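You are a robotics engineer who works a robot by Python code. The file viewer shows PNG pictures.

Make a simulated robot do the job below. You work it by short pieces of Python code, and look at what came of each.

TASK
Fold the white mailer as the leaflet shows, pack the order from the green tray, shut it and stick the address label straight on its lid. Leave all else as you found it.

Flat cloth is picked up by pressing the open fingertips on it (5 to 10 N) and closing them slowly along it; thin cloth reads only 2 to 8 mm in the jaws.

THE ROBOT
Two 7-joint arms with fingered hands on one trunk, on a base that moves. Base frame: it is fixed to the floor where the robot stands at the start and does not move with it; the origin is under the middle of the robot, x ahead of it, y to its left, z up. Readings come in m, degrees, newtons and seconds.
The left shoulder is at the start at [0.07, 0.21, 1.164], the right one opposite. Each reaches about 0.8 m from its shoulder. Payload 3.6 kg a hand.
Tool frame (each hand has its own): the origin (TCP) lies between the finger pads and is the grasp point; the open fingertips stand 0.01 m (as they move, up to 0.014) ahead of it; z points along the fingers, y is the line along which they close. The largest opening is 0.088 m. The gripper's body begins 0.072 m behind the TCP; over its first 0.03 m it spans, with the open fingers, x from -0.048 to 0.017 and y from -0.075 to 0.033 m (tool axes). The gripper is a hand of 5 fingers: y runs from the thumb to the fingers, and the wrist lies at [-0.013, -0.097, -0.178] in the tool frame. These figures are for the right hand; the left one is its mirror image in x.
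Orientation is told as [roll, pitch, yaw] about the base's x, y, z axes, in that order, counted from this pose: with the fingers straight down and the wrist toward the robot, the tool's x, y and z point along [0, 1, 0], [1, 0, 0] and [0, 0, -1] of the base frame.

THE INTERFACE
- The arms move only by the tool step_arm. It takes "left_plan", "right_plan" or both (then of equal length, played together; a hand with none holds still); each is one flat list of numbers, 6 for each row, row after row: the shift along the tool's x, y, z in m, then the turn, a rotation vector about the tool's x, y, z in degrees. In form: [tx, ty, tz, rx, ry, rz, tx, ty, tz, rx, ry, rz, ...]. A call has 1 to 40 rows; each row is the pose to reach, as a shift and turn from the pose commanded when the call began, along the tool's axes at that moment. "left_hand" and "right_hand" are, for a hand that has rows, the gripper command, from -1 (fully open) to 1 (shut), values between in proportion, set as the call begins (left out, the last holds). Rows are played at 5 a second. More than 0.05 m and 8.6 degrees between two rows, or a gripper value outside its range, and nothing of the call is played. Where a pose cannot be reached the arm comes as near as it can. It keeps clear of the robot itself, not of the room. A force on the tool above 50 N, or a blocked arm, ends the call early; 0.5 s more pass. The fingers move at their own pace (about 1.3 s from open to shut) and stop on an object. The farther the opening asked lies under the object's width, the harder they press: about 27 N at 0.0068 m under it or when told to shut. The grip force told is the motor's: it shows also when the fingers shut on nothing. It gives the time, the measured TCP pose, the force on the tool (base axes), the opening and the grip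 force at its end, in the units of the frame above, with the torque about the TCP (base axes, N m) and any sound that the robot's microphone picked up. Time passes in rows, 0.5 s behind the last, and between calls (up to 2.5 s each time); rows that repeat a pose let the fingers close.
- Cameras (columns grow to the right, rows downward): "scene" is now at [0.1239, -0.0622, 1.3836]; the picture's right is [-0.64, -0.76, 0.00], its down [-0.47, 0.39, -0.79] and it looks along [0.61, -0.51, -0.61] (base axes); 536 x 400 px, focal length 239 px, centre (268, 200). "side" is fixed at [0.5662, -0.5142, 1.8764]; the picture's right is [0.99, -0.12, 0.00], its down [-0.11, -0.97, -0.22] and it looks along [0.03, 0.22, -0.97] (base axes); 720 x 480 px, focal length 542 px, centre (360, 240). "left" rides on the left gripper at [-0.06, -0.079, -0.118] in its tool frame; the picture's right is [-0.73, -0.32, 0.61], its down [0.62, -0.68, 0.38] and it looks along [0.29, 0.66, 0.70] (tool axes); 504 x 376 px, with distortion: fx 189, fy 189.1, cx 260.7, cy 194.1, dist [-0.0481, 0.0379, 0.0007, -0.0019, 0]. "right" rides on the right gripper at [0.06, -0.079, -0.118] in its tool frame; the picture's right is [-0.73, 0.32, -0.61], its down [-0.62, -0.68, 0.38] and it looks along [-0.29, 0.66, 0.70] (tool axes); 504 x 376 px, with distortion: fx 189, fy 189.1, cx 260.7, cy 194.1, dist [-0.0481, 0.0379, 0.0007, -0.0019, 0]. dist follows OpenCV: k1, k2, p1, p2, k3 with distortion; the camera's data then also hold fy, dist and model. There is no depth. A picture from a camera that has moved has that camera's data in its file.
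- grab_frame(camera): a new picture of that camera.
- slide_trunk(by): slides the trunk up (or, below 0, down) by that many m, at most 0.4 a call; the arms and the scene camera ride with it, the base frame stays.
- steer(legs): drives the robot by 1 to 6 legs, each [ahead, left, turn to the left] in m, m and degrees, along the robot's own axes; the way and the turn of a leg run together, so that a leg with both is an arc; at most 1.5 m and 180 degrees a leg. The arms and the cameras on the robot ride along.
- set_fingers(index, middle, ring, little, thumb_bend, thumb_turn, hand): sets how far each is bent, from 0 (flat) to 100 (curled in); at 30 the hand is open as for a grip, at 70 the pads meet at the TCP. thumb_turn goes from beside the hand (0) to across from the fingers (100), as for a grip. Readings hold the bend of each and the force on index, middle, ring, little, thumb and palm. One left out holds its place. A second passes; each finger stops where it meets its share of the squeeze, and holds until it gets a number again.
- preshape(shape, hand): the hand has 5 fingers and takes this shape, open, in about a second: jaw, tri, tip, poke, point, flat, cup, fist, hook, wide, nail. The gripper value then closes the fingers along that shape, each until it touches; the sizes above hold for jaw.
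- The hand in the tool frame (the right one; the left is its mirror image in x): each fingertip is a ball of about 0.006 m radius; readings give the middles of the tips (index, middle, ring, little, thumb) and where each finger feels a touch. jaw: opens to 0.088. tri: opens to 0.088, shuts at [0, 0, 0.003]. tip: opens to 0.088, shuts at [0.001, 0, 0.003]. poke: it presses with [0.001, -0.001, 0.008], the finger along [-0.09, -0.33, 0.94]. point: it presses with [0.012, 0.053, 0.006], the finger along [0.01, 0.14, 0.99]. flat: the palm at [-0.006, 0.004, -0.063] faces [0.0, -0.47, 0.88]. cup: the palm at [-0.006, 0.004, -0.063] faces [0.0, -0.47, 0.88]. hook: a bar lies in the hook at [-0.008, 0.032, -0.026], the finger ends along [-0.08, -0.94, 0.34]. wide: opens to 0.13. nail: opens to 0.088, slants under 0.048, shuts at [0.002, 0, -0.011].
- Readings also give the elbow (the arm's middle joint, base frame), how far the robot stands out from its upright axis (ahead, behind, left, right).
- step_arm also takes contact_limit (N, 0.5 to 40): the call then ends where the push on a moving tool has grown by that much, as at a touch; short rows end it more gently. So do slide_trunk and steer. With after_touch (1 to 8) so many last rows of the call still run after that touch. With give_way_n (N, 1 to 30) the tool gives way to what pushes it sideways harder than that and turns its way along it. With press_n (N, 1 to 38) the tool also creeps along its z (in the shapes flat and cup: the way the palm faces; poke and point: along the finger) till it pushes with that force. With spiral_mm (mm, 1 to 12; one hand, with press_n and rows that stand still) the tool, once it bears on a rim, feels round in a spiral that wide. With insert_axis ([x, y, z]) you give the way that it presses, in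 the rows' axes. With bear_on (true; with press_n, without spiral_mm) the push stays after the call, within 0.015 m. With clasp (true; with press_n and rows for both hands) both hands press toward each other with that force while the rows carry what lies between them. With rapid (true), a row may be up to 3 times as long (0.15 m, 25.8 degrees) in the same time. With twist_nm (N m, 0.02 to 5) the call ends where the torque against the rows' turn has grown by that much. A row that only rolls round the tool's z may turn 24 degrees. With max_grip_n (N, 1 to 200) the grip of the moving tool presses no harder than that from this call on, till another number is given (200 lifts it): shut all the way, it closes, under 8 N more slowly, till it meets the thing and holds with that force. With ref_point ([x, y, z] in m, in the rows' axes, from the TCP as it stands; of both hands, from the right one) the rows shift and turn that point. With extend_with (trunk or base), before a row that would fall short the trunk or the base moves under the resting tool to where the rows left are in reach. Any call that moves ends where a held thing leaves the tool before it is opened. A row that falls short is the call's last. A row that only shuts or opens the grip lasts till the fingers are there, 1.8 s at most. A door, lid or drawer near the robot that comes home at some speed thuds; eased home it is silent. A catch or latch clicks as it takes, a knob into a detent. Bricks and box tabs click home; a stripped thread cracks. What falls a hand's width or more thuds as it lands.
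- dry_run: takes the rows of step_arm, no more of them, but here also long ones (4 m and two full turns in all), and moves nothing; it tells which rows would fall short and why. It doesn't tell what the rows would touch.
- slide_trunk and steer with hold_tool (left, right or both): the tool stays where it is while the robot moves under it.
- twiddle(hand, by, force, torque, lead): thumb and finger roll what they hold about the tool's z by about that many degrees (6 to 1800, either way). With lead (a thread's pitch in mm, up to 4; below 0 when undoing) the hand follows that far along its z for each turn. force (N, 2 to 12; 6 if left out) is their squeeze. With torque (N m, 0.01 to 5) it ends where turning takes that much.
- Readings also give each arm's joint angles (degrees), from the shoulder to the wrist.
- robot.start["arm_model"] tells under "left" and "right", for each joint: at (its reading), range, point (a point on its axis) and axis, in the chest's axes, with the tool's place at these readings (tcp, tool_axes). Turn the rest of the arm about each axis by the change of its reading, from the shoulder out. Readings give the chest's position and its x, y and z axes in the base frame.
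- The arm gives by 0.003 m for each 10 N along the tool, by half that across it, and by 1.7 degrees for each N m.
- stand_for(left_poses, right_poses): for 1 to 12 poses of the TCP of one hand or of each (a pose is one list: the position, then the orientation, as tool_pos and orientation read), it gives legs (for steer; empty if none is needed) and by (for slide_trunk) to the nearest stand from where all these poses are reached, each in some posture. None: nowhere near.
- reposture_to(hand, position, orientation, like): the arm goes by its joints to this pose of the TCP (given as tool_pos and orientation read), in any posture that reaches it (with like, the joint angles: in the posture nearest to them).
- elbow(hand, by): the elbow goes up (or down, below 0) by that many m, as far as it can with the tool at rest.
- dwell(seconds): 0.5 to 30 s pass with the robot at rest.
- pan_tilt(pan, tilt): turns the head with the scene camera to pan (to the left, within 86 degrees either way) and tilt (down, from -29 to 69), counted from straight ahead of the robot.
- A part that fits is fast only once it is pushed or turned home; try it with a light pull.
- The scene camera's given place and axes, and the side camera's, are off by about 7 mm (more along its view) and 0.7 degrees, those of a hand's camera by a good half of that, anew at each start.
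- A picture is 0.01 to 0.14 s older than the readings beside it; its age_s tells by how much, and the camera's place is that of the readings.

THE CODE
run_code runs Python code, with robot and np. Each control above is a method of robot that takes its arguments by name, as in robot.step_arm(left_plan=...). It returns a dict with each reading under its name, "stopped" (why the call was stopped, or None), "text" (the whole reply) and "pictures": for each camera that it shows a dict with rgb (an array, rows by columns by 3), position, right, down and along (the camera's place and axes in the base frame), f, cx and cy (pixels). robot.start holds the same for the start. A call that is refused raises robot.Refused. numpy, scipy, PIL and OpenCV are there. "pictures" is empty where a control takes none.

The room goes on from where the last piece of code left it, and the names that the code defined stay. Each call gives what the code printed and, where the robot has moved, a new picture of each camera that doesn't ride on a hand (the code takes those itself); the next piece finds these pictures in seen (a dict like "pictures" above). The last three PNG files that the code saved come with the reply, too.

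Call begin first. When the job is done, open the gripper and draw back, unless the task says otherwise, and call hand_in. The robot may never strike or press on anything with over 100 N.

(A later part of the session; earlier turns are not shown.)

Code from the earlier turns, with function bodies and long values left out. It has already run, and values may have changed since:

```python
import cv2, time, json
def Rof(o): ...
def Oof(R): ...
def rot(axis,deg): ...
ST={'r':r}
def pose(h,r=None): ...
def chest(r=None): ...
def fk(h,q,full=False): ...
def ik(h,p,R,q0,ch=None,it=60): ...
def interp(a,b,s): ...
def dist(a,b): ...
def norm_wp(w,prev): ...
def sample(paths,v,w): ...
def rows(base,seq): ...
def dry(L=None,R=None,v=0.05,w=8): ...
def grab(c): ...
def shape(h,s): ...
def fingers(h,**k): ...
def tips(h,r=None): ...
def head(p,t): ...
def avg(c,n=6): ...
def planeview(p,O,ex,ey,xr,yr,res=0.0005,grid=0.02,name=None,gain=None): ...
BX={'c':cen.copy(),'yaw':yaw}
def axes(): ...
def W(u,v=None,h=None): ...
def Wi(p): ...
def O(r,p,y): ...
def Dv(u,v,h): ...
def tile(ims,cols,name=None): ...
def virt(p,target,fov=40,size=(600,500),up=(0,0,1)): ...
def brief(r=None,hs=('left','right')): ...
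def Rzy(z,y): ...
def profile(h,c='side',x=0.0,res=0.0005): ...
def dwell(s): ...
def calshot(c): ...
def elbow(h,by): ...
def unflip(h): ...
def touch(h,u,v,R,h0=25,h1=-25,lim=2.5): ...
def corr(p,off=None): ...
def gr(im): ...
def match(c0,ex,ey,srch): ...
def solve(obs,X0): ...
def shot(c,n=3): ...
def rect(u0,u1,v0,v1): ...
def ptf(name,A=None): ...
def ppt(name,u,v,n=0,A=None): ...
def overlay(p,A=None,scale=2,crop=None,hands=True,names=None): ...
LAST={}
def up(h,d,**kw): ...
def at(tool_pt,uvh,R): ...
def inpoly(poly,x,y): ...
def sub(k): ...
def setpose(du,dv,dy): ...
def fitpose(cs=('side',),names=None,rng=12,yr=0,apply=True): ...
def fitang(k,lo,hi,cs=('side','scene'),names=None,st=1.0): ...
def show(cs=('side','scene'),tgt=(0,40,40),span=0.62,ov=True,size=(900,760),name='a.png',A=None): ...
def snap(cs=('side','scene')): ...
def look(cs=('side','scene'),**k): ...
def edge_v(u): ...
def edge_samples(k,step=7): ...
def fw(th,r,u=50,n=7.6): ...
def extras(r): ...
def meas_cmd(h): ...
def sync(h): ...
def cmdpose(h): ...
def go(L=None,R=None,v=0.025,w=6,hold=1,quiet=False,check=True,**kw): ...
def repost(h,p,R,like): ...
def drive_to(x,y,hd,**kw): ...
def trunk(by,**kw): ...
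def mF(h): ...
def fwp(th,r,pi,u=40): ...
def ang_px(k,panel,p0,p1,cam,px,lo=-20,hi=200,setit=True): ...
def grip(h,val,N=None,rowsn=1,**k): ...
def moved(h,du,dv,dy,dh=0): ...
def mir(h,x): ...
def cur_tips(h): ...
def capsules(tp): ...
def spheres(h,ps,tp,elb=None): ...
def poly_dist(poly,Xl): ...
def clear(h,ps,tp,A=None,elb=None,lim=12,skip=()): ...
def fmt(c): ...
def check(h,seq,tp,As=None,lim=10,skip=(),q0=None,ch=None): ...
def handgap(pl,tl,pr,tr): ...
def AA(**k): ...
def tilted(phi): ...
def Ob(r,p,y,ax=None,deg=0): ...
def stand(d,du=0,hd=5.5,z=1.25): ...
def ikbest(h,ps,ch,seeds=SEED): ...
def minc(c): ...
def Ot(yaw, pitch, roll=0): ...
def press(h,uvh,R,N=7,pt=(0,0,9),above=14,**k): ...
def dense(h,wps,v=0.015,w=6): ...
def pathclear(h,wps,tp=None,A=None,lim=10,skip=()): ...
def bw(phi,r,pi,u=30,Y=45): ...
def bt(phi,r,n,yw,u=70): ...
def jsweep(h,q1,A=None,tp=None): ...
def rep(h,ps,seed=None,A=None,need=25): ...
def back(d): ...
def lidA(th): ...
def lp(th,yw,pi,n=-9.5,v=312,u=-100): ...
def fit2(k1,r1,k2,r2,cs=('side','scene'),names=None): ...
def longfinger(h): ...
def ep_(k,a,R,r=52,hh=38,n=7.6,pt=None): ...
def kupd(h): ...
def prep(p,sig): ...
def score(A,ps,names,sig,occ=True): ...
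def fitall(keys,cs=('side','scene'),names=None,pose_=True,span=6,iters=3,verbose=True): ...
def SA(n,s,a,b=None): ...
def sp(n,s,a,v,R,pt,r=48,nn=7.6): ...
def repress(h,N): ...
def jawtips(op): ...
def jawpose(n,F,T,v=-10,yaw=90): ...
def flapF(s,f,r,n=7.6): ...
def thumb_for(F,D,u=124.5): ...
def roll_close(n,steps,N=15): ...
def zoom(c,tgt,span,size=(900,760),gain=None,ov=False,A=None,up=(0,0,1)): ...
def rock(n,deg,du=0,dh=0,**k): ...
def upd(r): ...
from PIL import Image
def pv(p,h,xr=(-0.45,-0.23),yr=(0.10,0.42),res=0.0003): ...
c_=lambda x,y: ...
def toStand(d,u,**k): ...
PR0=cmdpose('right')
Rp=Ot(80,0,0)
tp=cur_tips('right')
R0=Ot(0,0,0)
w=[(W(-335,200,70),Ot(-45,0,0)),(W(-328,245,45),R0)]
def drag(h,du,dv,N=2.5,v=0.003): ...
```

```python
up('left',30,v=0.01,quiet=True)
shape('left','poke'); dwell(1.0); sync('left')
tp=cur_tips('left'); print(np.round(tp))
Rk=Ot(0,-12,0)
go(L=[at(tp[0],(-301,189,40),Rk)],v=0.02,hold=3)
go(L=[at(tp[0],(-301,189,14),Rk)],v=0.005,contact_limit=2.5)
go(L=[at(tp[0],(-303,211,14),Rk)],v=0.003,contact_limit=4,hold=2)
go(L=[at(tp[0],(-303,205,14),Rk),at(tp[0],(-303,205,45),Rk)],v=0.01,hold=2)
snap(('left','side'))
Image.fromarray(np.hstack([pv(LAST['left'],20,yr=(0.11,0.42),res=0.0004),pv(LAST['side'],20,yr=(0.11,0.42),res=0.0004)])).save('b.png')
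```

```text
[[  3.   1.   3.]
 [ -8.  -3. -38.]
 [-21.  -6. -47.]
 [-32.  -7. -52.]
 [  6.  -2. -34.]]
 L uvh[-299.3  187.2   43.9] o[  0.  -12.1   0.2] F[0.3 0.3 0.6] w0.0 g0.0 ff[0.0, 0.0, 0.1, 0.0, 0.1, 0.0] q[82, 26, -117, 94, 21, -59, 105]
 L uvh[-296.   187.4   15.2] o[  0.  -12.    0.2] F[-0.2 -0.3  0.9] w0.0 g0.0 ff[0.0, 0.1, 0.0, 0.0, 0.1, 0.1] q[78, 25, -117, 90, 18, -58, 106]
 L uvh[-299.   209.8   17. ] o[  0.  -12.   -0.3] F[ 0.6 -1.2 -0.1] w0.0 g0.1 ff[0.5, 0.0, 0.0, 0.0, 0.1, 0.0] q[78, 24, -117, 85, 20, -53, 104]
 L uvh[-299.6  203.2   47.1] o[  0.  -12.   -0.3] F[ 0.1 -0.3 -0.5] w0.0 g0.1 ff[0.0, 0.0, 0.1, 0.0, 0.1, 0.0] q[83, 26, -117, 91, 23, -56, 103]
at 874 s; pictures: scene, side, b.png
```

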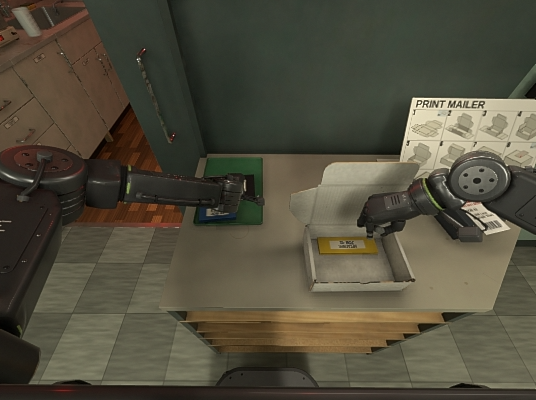

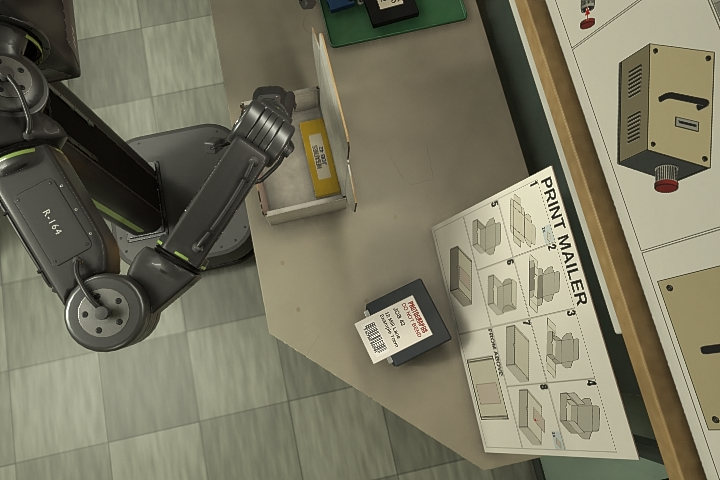

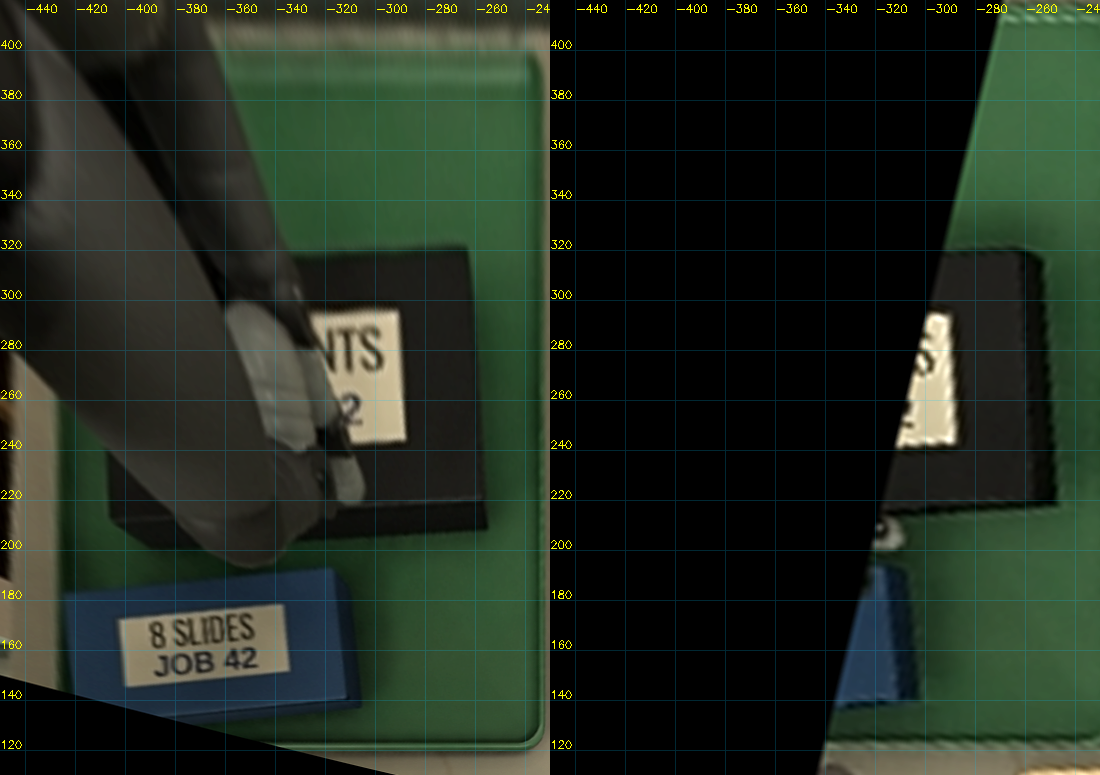

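```python
def nudge(h,p0,p1,Rk,hz=14,top=42):
    K=h[0].upper(); tp=cur_tips(h)
    go(**{K:[at(tp[0],(p0[0],p0[1],top),Rk)]},v=0.02,hold=3,quiet=True)
    go(**{K:[at(tp[0],(p0[0],p0[1],hz),Rk)]},v=0.004,contact_limit=2.5,quiet=True); print(' down',Wi(tips(h))[0].round(1),ST['r'][h+'_finger forces'])
    go(**{K:[at(tp[0],(p1[0],p1[1],hz),Rk)]},v=0.003,contact_limit=4,hold=2,quiet=True); print(' end',Wi(tips(h))[0].round(1),ST['r'][h+'_finger forces'])
    d=np.array(p1,float)-p0; d=d/np.linalg.norm(d)*4
    go(**{K:[at(tp[0],(p1[0]-d[0],p1[1]-d[1],hz),Rk),at(tp[0],(p1[0]-d[0],p1[1]-d[1],top),Rk)]},v=0.01,hold=2,quiet=True)
nudge('left',(-353,201),(-350,231),Rk)
nudge('left',(-352,128),(-352,141),Rk,hz=17)
go(L=[(W(-400,190,80),R0)],v=0.02,hold=3)
snap(('left','side'))
Image.fromarray(np.hstack([pv(LAST['left'],20,yr=(0.11,0.42),res=0.0004),pv(LAST['side'],20,yr=(0.11,0.42),res=0.0004)])).save('b.png')
```

```text
down [-345.8  200.1   13.3] [0.1, 0.0, 0.0, 0.0, 0.1, 0.0]
 end [-343.7  236.3   13.2] [0.0, 0.0, 0.0, 0.0, 0.1, 0.0]
 down [-349.1  128.5   16.6] [0.1, 0.0, 0.0, 0.0, 0.0, 0.1]
 end [-349.3  142.3   19.5] [0.2, 0.0, 0.0, 0.0, 0.0, 0.1]
 L uvh[-400.3  189.4   80.8] o[-0.1 -0.2  0.1] F[ 0.2  0.4 -0.5] w0.0 g0.2 ff[0.1, 0.1, 0.0, 0.1, 0.0, 0.1] q[92, 40, -121, 96, 45, -47, 84]
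at 890 s; pictures: scene, side, b.png
```

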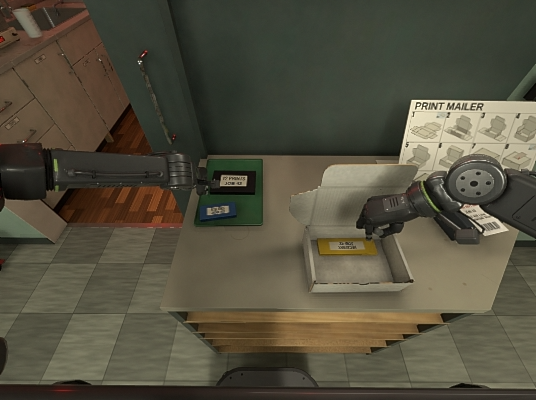

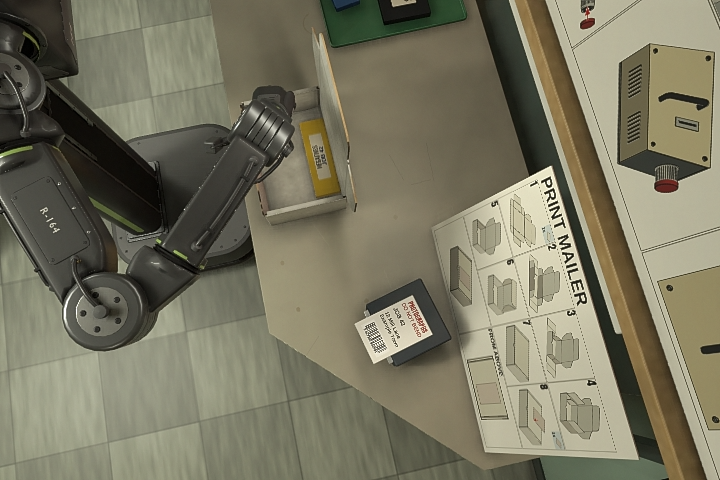

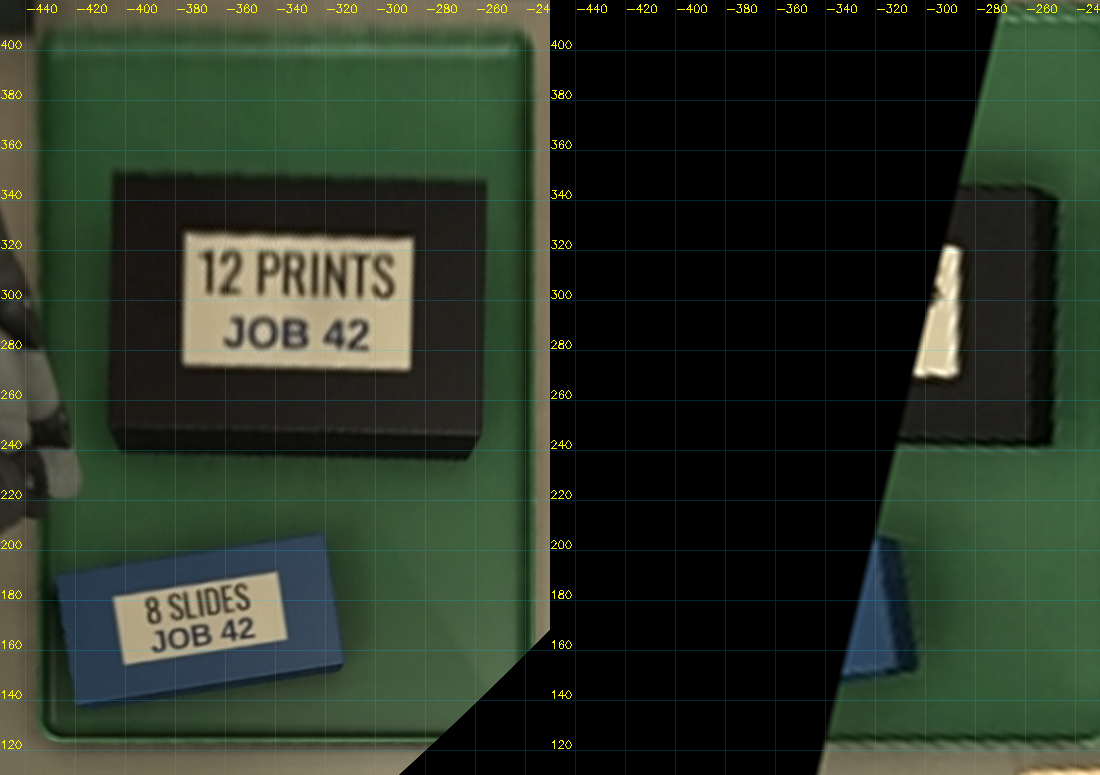

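```python
shape('left','jaw'); sync('left')
Rb=Ot(8.5,0,0)
go(L=[(W(-368,173,60),Rb),(W(-368,173,34),Rb)],left_hand=1-63/44,v=0.02,hold=4,max_grip_n=10)
go(L=[(W(-368,173,6),Rb)],v=0.004,contact_limit=2.0)
print(Wi(tips('left')).round(1))
if Wi(pose('left')[0])[2]<16:
    up('left',1.5,v=0.005,hold=2,quiet=True)
    grip('left',1,N=10,rowsn=4)
    up('left',10,v=0.004,quiet=True); up('left',35,v=0.01,hold=3)
    print(mF('left'))
snap(('left',))
Image.fromarray(cv2.resize(LAST['left']['rgb'],None,fx=2,fy=2,interpolation=cv2.INTER_CUBIC)).save('a.png')
```

```text
L uvh[-369.5  171.7   33.9] o[0.  0.  8.6] F[-0.6  1.2  0.8] w63.7 g0.0 ff[0.0, 0.1, 0.0, 0.0, 0.1, 0.1] q[85, 33, -120, 94, 38, -55, 99]
  STOPPED (8 rows): stopped in row 7 (left hand): the force on the tool changed by as much as was asked; the commanded pose now li
 L uvh[-367.8  173.9   14.3] o[ 0.  -0.1  8.6] F[ 0.1 -0.8  0.5] w63.4 g0.0 ff[0.0, 0.2, 0.0, 0.0, 0.0, 0.1] q[82, 32, -120, 91, 36, -54, 100]
[[-368.   211.2   11.8]
 [-381.1  210.1   11.4]
 [-396.7  208.3   14.4]
 [-408.7  207.1   26.4]
 [-362.5  136.1   10.8]]
 L uvh[-368.5  172.7   14.5] o[0.  0.  8.6] F[ 0.5 -0.6 -0.3] w48.3 g9.8 ff[5.3, 2.9, 1.3, 0.1, 9.5, 0.0] q[82, 32, -119, 91, 36, -54, 100]
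 L uvh[-370.4  174.4   59.5] o[-0.1  0.   8.6] F[ 0.4 -0.6  0. ] w48.0 g10.1 ff[5.0, 3.1, 1.5, 0.0, 9.7, 0.1] q[87, 35, -117, 96, 40, -58, 96]
[-0.04 -0.25 -0.11]
at 900 s; pictures: scene, side, a.png
```

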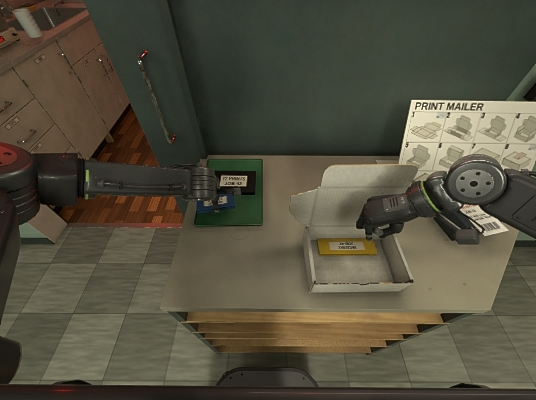

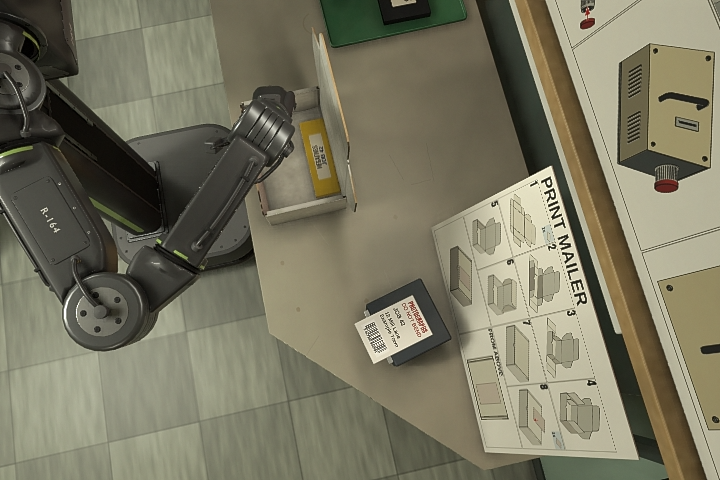

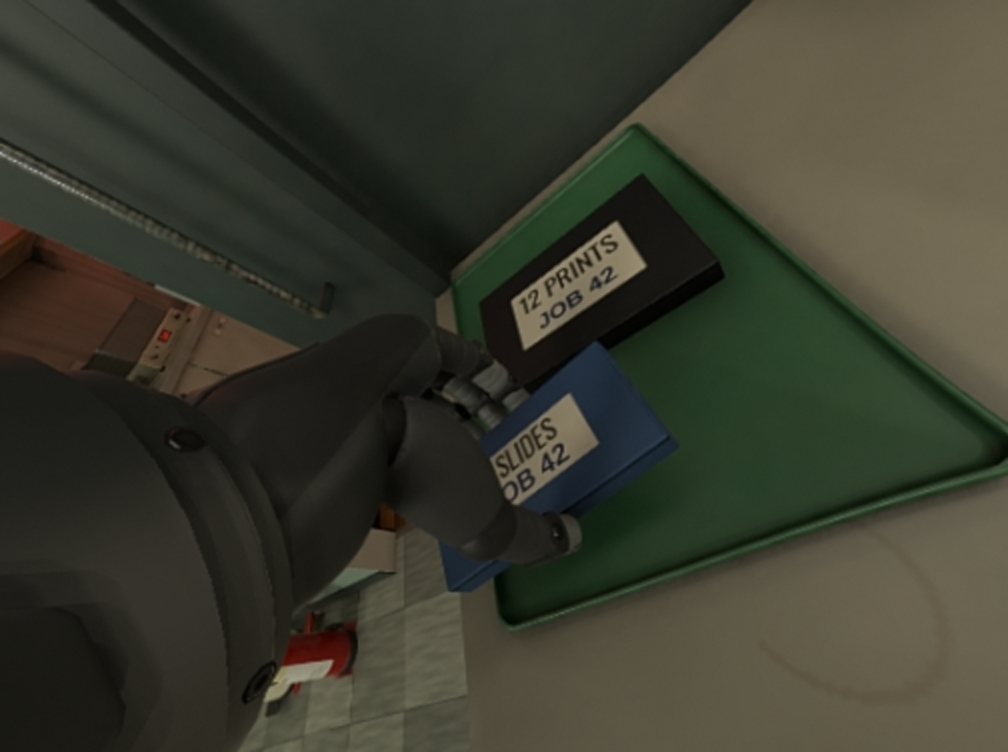

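```python
go(L=[(W(-350,150,110),Ot(5,0,0))],v=0.02,quiet=True)
toStand(0.47,-0.22)
p=Wi(pose('left')[0]); print(p)
go(L=[(W(p[0],-10,110),R0)],v=0.02)
toStand(0.47,0.02)
snap(('side','scene')); fitall(['back','lid','front'],span=3)
R0=Ot(0,0,0)
w=[(W(0,-18,105),R0),(W(0,-22,50),R0),(W(0,-23,15),R0)]
check('left',w,cur_tips('left'),lim=15,skip=('base','table'))
go(L=w[:2],v=0.02,hold=3)
snap(('side','left'))
Image.fromarray(np.hstack([planeview(LAST['side'],W(0,0,50),axes()[:,0],axes()[:,1],(-0.12,0.12),(-0.09,0.09),res=0.0003),planeview(LAST['left'],W(0,0,53),axes()[:,0],axes()[:,1],(-0.12,0.12),(-0.09,0.09),res=0.0003,gain=(0,170))])).save('a.png')
```

```text
None [-0.0136, 0.0544, 6.0] [-225. -470.    0.]
[-346.505    88.7062  111.7   ]
 L uvh[-346.1  -12.3  108.8] o[0.1 0.1 0.2] F[ 0.2 -0.1 -0.7] w47.4 g10.6 ff[5.5, 2.8, 1.3, 0.0, 9.6, 0.1] q[90, 45, -118, 127, 33, -71, 102]
None [0.0166, -0.1921, 6.0] [  23. -470.    0.]
fit {'back': 87.0, 'lid': -1.0, 'front': 86.1, '_u': -0.4, '_v': -0.2, '_y': -0.1} 218
  0 l ik 0mm m8 q[95, 21, -122, 119, 41, -73, 116] | 
  1 l ik 0mm m7 q[83, 22, -120, 114, 31, -74, 114] | thumb-front:10
  2 l ik 0mm m6 q[74, 23, -116, 109, 25, -75, 110] | thumb-front:1
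 L uvh[  0.4 -21.6  51.9] o[0.2 0.1 0.1] F[-0.2  0.6 -0.5] w47.9 g10.0 ff[5.1, 2.9, 1.2, 0.1, 9.2, 0.0] q[88, 20, -125, 114, 33, -72, 118]
at 910 s; pictures: scene, side, a.png
```

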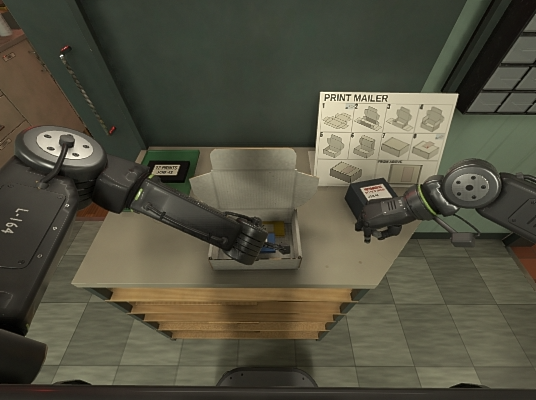

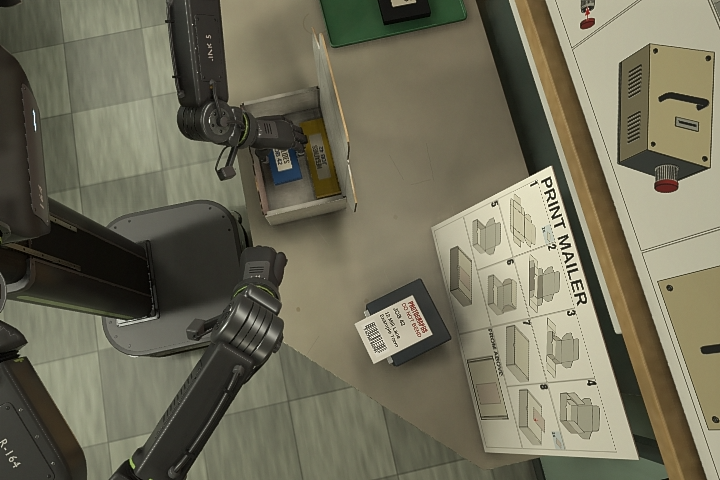

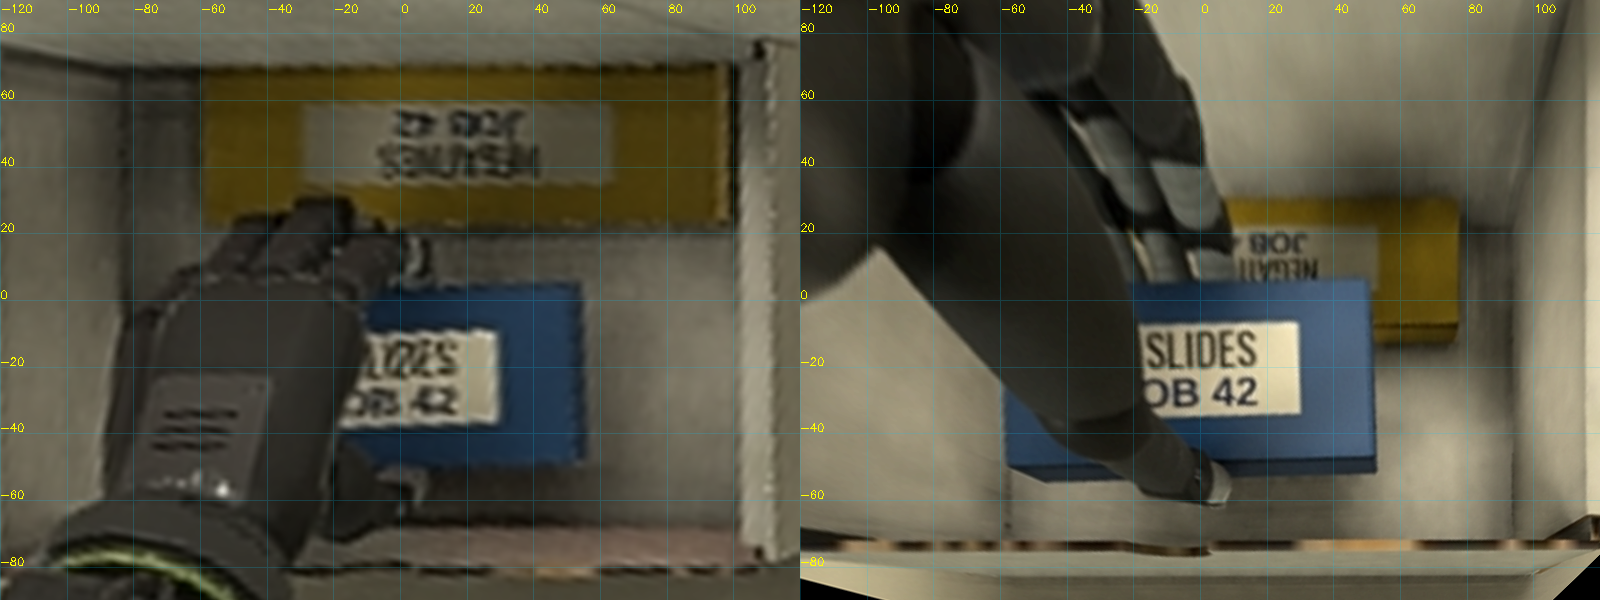

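```python
go(L=[(W(2,-23,28),R0)],v=0.008,hold=2,contact_limit=2.5)
go(L=[(W(2,-23,7),R0)],v=0.003,contact_limit=2.0)
if Wi(pose('left')[0])[2]<17:
    grip('left',1-56/44,rowsn=4); sync('left')
    up('left',22,v=0.005)
    go(L=[(W(0,-10,105),R0)],v=0.015,hold=3)
snap(('side','left'))
Image.fromarray(np.hstack([planeview(LAST['side'],W(0,0,16),axes()[:,0],axes()[:,1],(-0.12,0.12),(-0.09,0.09),res=0.0003),planeview(LAST['left'],W(0,0,16),axes()[:,0],axes()[:,1],(-0.12,0.12),(-0.09,0.09),res=0.0003,gain=(0,170))])).save('a.png')
```

```text
L uvh[  1.8 -22.6  28.4] o[0.2 0.1 0.1] F[-0.6 -0.3  0.3] w49.0 g9.5 ff[4.9, 3.1, 1.4, 0.1, 9.3, 0.1] q[85, 18, -126, 112, 31, -71, 120]
  STOPPED (9 rows): stopped in row 8 (left hand): the force on the tool changed by as much as was asked; the commanded pose now li
 L uvh[  2.  -23.3  14.2] o[-0.4  0.1  0.2] F[ 0.2 -0.3  0.1] w48.0 g9.9 ff[5.0, 3.3, 1.6, 0.0, 9.7, 0.2] q[83, 18, -127, 110, 29, -70, 120]
 L uvh[  2.  -23.4  14.4] o[-0.4  0.1  0.2] F[ 0.2 -0.2  0.4] w56.2 g0.1 ff[0.0, 0.3, 0.1, 0.0, 0.0, 0.0] q[83, 18, -127, 110, 29, -70, 120]
 L uvh[  3.3 -23.   35.7] o[-0.4  0.1  0.2] F[ 0.2 -0.4 -0.1] w56.0 g0.0 ff[0.1, 0.0, 0.1, 0.0, 0.0, 0.0] q[85, 19, -125, 113, 31, -72, 119]
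 L uvh[ -0.1 -10.2 104.7] o[ 0.2 -0.2 -0.3] F[ 0.2 -0.3 -0.5] w56.0 g0.0 ff[0.0, 0.1, 0.1, 0.1, 0.1, 0.0] q[94, 22, -121, 118, 40, -73, 114]
at 918 s; pictures: scene, side, a.png
```

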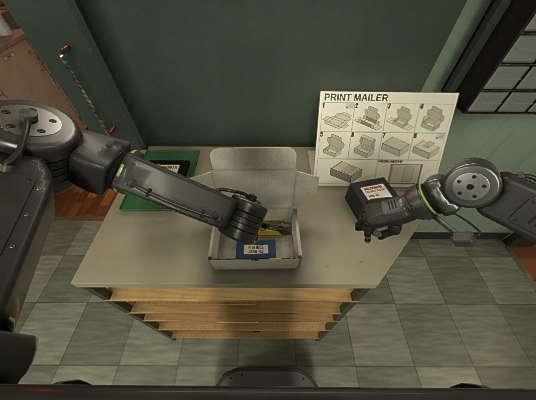

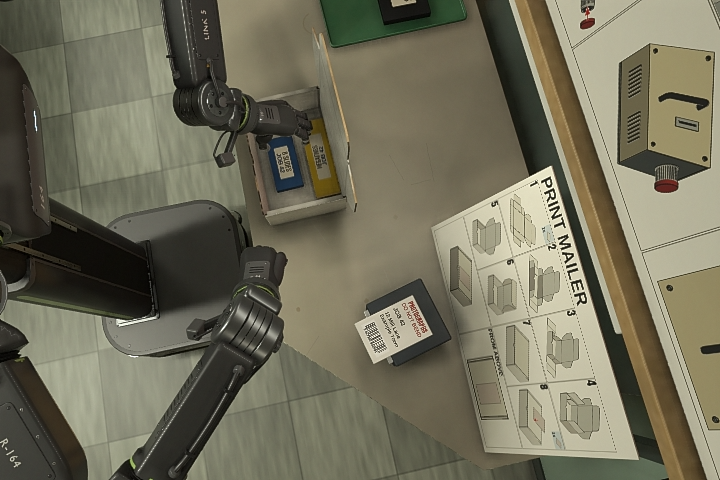

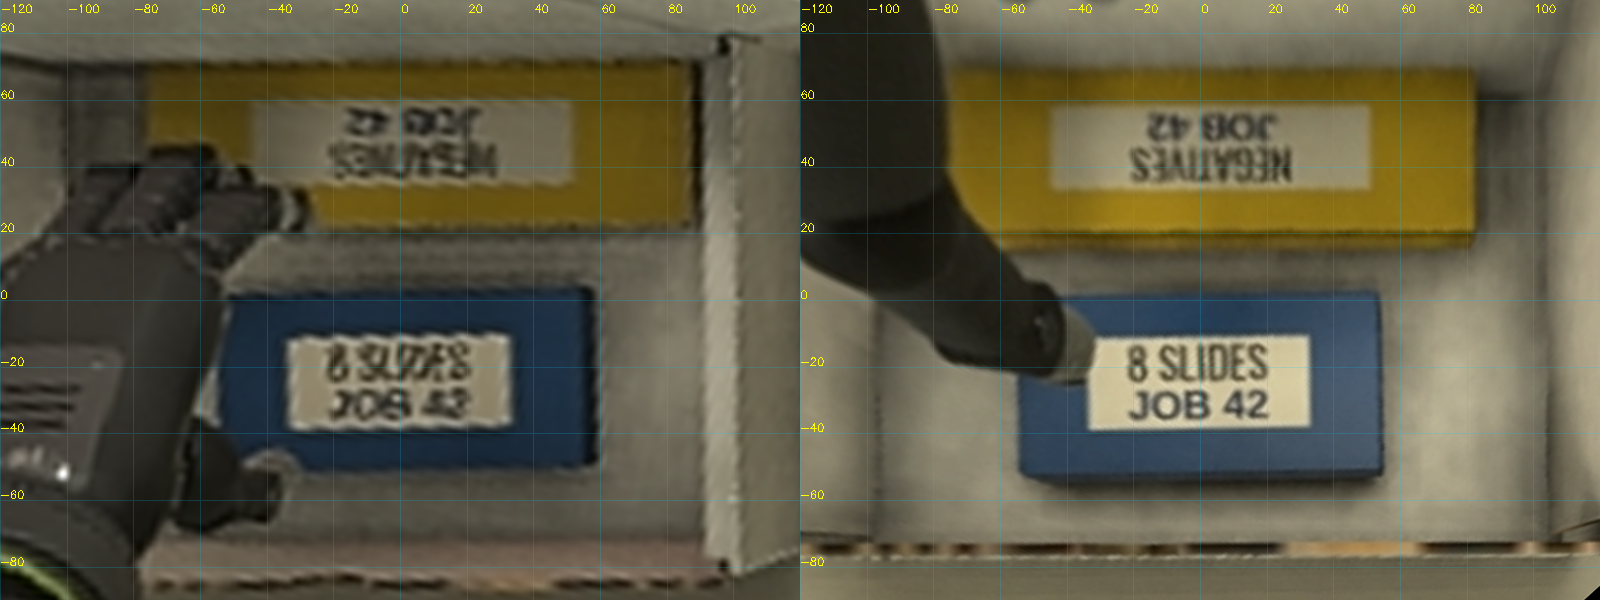

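```python
go(L=[(W(-100,-10,110),R0)],v=0.03,quiet=True)
toStand(0.47,-0.20); toStand(0.405,-0.20)
shape('left','wide'); sync('left')
Rk=Ot(-1.5,0,0)
w=[(W(-331,280,70),Rk),(W(-329,296,34),Rk)]
check('left',w+[(W(-329,296,10),Rk)],cur_tips('left'),lim=-50)
go(L=w,v=0.025,hold=3,left_hand=1-113/65)
print(Wi(tips('left')).round(1))
snap(('left','side'))
Image.fromarray(np.hstack([pv(LAST['left'],20.5,yr=(0.2,0.42)),pv(LAST['side'],20.5,yr=(0.2,0.42))])).save('b.png')
```

```text
None [-0.0112, 0.0334, 6.1] [-202. -470.    0.]
None [0.0551, 0.0399, 5.6] [-201. -404.    0.]
  0 l ik 0mm m35 q[77, 24, -99, 63, 54, -46, 57] | 
  1 l ik 0mm m38 q[69, 18, -89, 49, 51, -43, 47] | 
  2 l ik 0mm m38 q[65, 15, -84, 43, 48, -41, 44] | 
 L uvh[-326.9  295.3   33.2] o[ 0.   0.2 -1.8] F[-0.3 -0.2 -0.4] w112.8 g0.0 ff[0.0, 0.0, 0.0, 0.0, 0.0, 0.0] q[82, 15, -122, 50, 70, -32, 59]
[[-320.5  357.2   38.8]
 [-335.5  358.4   37.3]
 [-347.3  358.4   40.9]
 [-361.5  355.8   57.2]
 [-328.3  234.    39.6]]
at 927 s; pictures: scene, side, b.png
```

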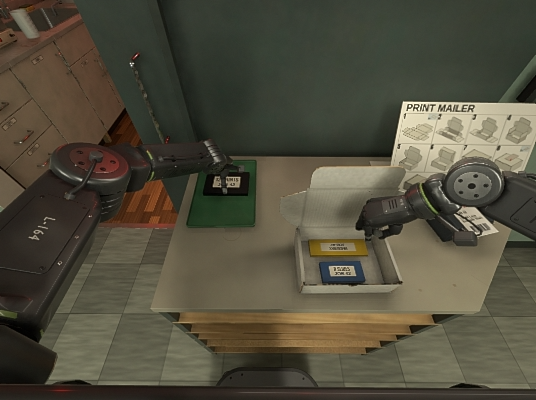

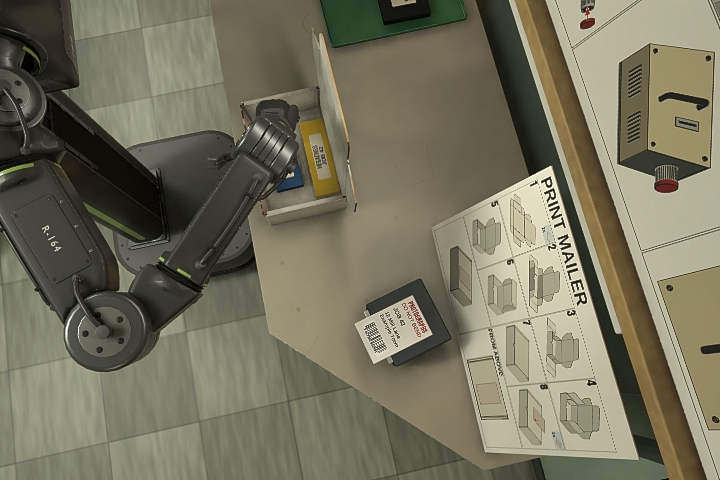

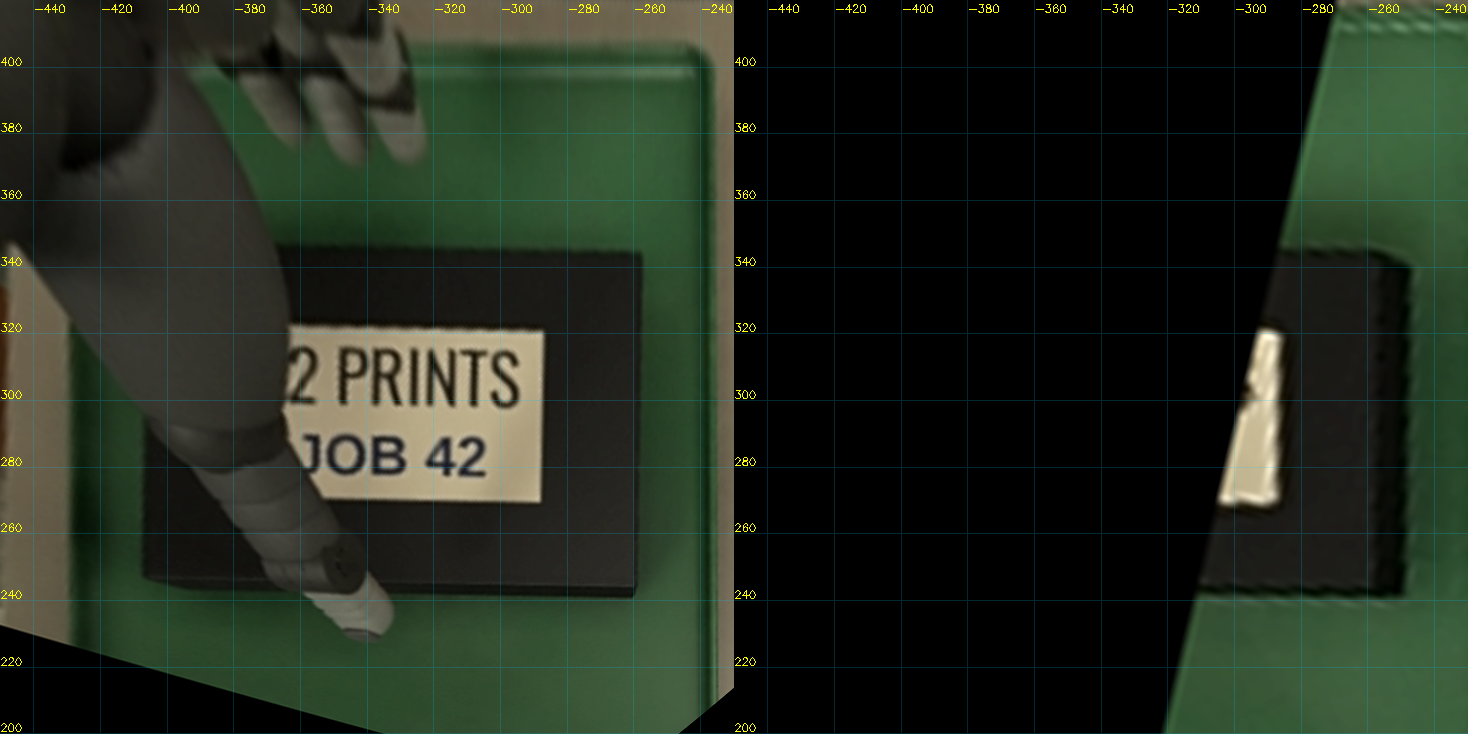

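```python
go(L=[(W(-330,294.5,10.5),Rk)],v=0.004,contact_limit=2.0,hold=2)
print(Wi(tips('left')).round(1))
for op in (106,100,94):
    grip('left',1-op/65,N=8,rowsn=3); print(Wi(tips('left'))[[0,1,4]].round(1).tolist(),mF('left'))
snap(('left',)); Image.fromarray(zoom('left',(-330,296,15),260)).save('a.png')
```

```text
L uvh[-330.1  293.7   11.1] o[-0.   0.2 -1.7] F[-0.3  0.7 -0.2] w112.9 g0.0 ff[0.0, 0.0, 0.0, 0.0, 0.0, 0.1] q[78, 14, -121, 46, 70, -30, 57]
[[-323.8  355.7   16.7]
 [-338.9  356.8   15.2]
 [-350.6  356.8   18.8]
 [-364.9  354.2   35.1]
 [-331.4  232.5   17.5]]
 L uvh[-330.8  294.4   12.4] o[ 0.1  0.1 -1.3] F[-0.1  0.2  0.6] w105.7 g0.9 ff[0.3, 0.0, 0.6, 0.0, 0.3, 0.0] q[78, 14, -121, 46, 70, -30, 58]
[[-324.4, 350.1, 15.0], [-338.0, 352.3, 13.5], [-330.9, 236.3, 14.8]] [-0.1   0.1   0.45]
 L uvh[-328.3  293.3   12.6] o[ 0.   0.2 -1.3] F[0.2 0.5 0.1] w100.2 g1.6 ff[2.5, 0.7, 1.4, 0.0, 4.2, 0.0] q[78, 14, -121, 46, 70, -30, 58]
[[-322.3, 350.2, 14.6], [-336.7, 349.2, 12.1], [-328.8, 237.7, 14.3]] [0.1  0.28 1.38]
 L uvh[-328.2  293.4   12.8] o[ 0.   0.2 -1.3] F[0.6 0.7 2.4] w98.4 g8.0 ff[5.7, 2.5, 2.7, 0.1, 10.3, 0.1] q[78, 14, -121, 46, 70, -30, 58]
[[-322.2, 349.5, 13.5], [-336.2, 348.7, 13.6], [-328.8, 237.8, 14.5]] [-0.12  0.75  2.22]
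at 934 s; pictures: scene, side, a.png
```

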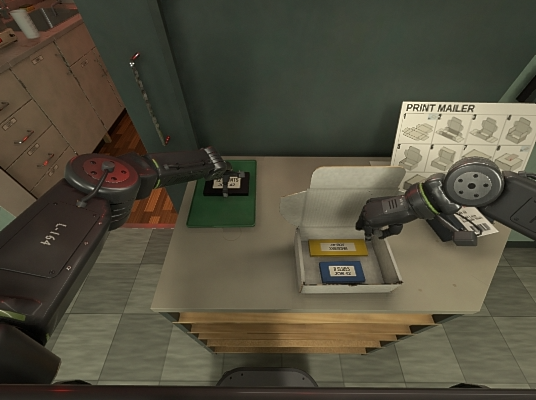

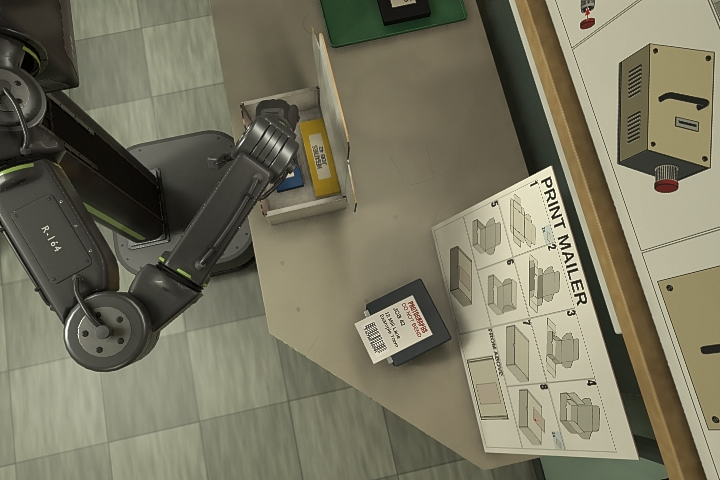

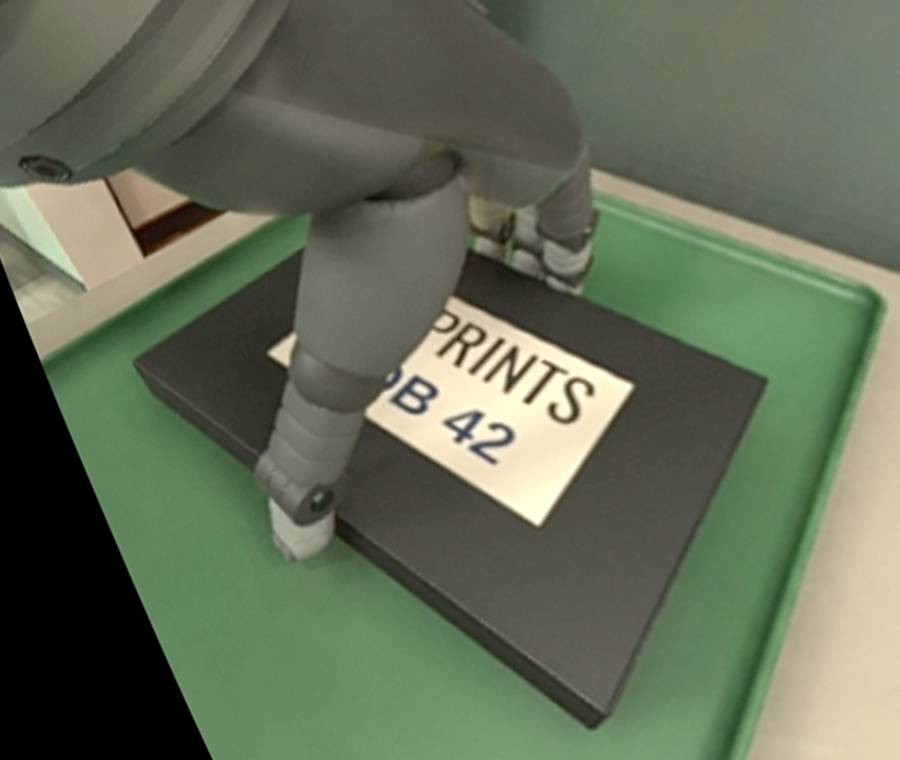

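```python
up('left',8,v=0.002,hold=3); print(mF('left'))
snap(('left',)); a=zoom('left',(-330,296,23),260)
dwell(4); brief(hs=['left']); print(mF('left'))
snap(('left',)); b=zoom('left',(-330,296,23),260)
Image.fromarray(np.hstack([a,b])).save('a.png')
```

```text
L uvh[-331.1  294.3   18. ] o[ 0.1  0.1 -1.2] F[-0.3  0.5 -1.5] w97.9 g8.3 ff[5.1, 2.1, 2.6, 0.0, 9.9, 0.1] q[80, 15, -121, 48, 69, -31, 59]
[ 0.39 -0.19 -1.48]
 L uvh[-331.1  294.3   17.9] o[ 0.1  0.2 -1.2] F[-0.4  0.5 -1. ] w99.1 g8.1 ff[5.1, 2.7, 3.7, 0.1, 11.7, 0.1] q[80, 15, -121, 48, 69, -31, 59]
[-0.02 -0.03 -1.59]
at 940 s; pictures: scene, side, a.png
```

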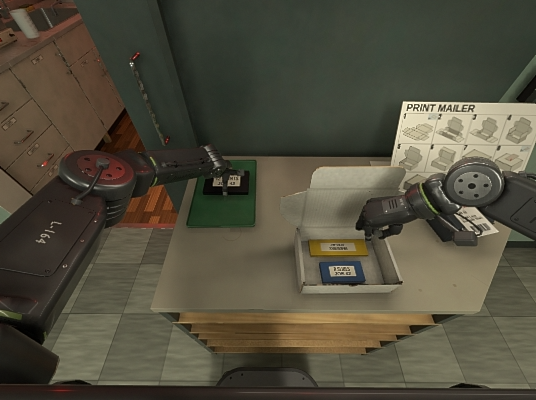

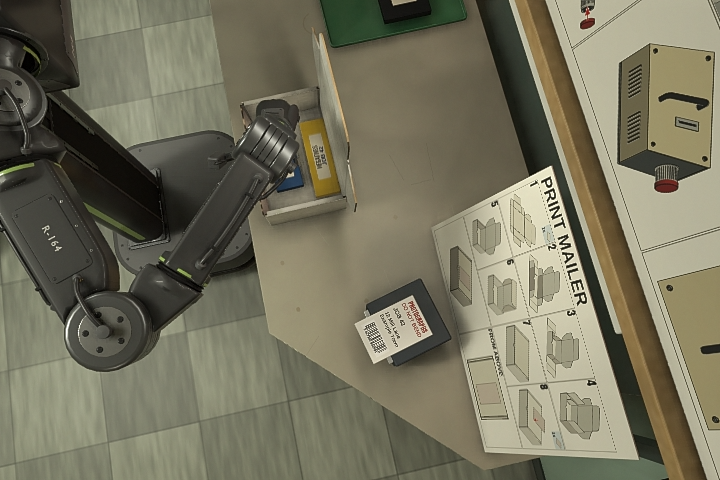

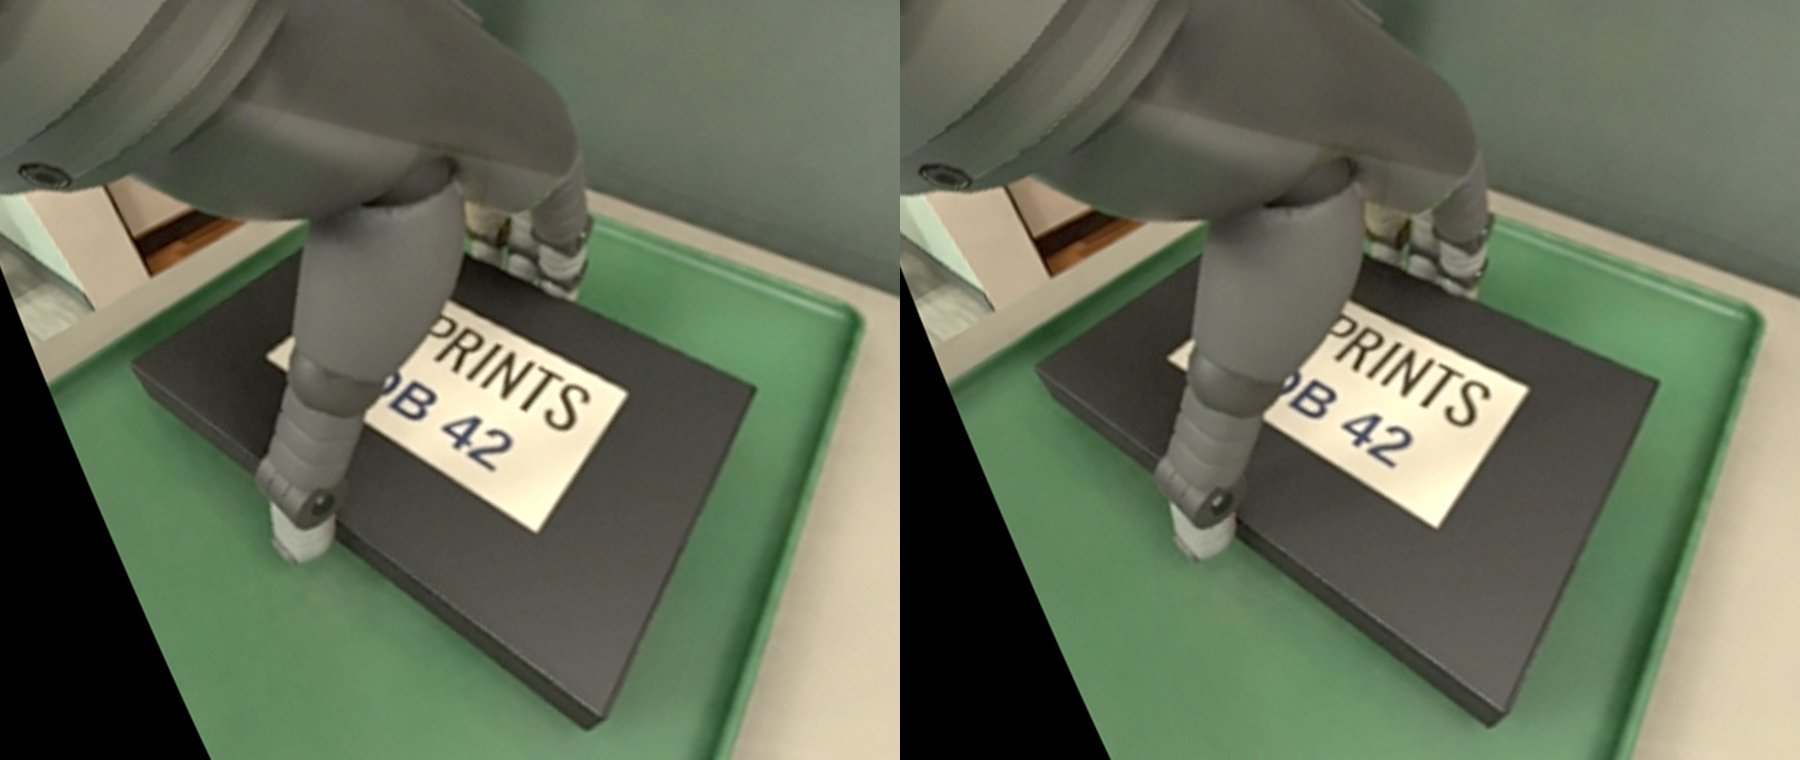

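```python
def held_view(h='left',z=0.006):
    p,R=pose(h); return planeview(shot(h),p-R[:,2]*z,-R[:,0],R[:,1],(-0.1,0.1),(-0.08,0.08),res=0.0003,gain=(0,170))
a=held_view()
go(L=[(W(-330,285,42),Rk),(W(-330,70,42),R0)],v=0.015,hold=2)
toStand(0.47,-0.20)
b=held_view(); brief(hs=['left']); print(mF('left'))
Image.fromarray(np.hstack([a,b])).save('a.png')
ch=stand(0.47,0.02,BX['yaw'],ST['r']['chest position'][2])
for v in (0,5,10):
    check('left',[(W(0,v,95),R0),(W(0,v,25),R0)],cur_tips('left'),lim=15,ch=ch,q0=[85,20,-121,111,33,-72,113])
```

```text
L uvh[-329.4   71.3   40.5] o[ 0.3 -0.4  0. ] F[ 0.2 -0.5 -2.5] w98.3 g8.0 ff[4.9, 3.2, 4.4, 0.0, 12.4, 0.0] q[86, 40, -125, 117, 25, -63, 107]
None [-0.009, 0.0318, 6.1] [-201. -468.    0.]
 L uvh[-328.3    5.3   40.4] o[ 0.2 -0.3 -0.1] F[ 1.   0.2 -1.5] w99.5 g8.0 ff[5.1, 2.7, 3.6, 0.1, 11.5, 0.1] q[86, 40, -125, 116, 25, -63, 107]
[ 1.03  0.18 -1.5 ]
  0 l ik 0mm m9 q[91, 20, -119, 112, 40, -72, 110] | middle-lid:15
  1 l ik 0mm m9 q[75, 21, -114, 104, 29, -72, 106] | middle-back:10 index-back:12 middle-lid:12 ring-back:13 thumb-front:13
  0 l ik 0mm m10 q[91, 20, -118, 111, 40, -71, 109] | middle-lid:10 index-lid:11 ring-lid:12
  1 l ik 0mm m10 q[75, 21, -113, 103, 29, -71, 105] | middle-back:5 index-back:7 middle-lid:7 ring-back:8 ring-lid:15
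  0 l ik 0mm m10 q[90, 20, -118, 110, 41, -71, 108] | middle-lid:5 index-lid:6 ring-lid:7
  1 l ik 0mm m10 q[75, 21, -113, 102, 29, -71, 104] | middle-back:0 index-back:2 ring-back:3 middle-lid:3 ring-lid:10 index-lid:12 little-back:12
at 946 s; pictures: scene, side, a.png
```

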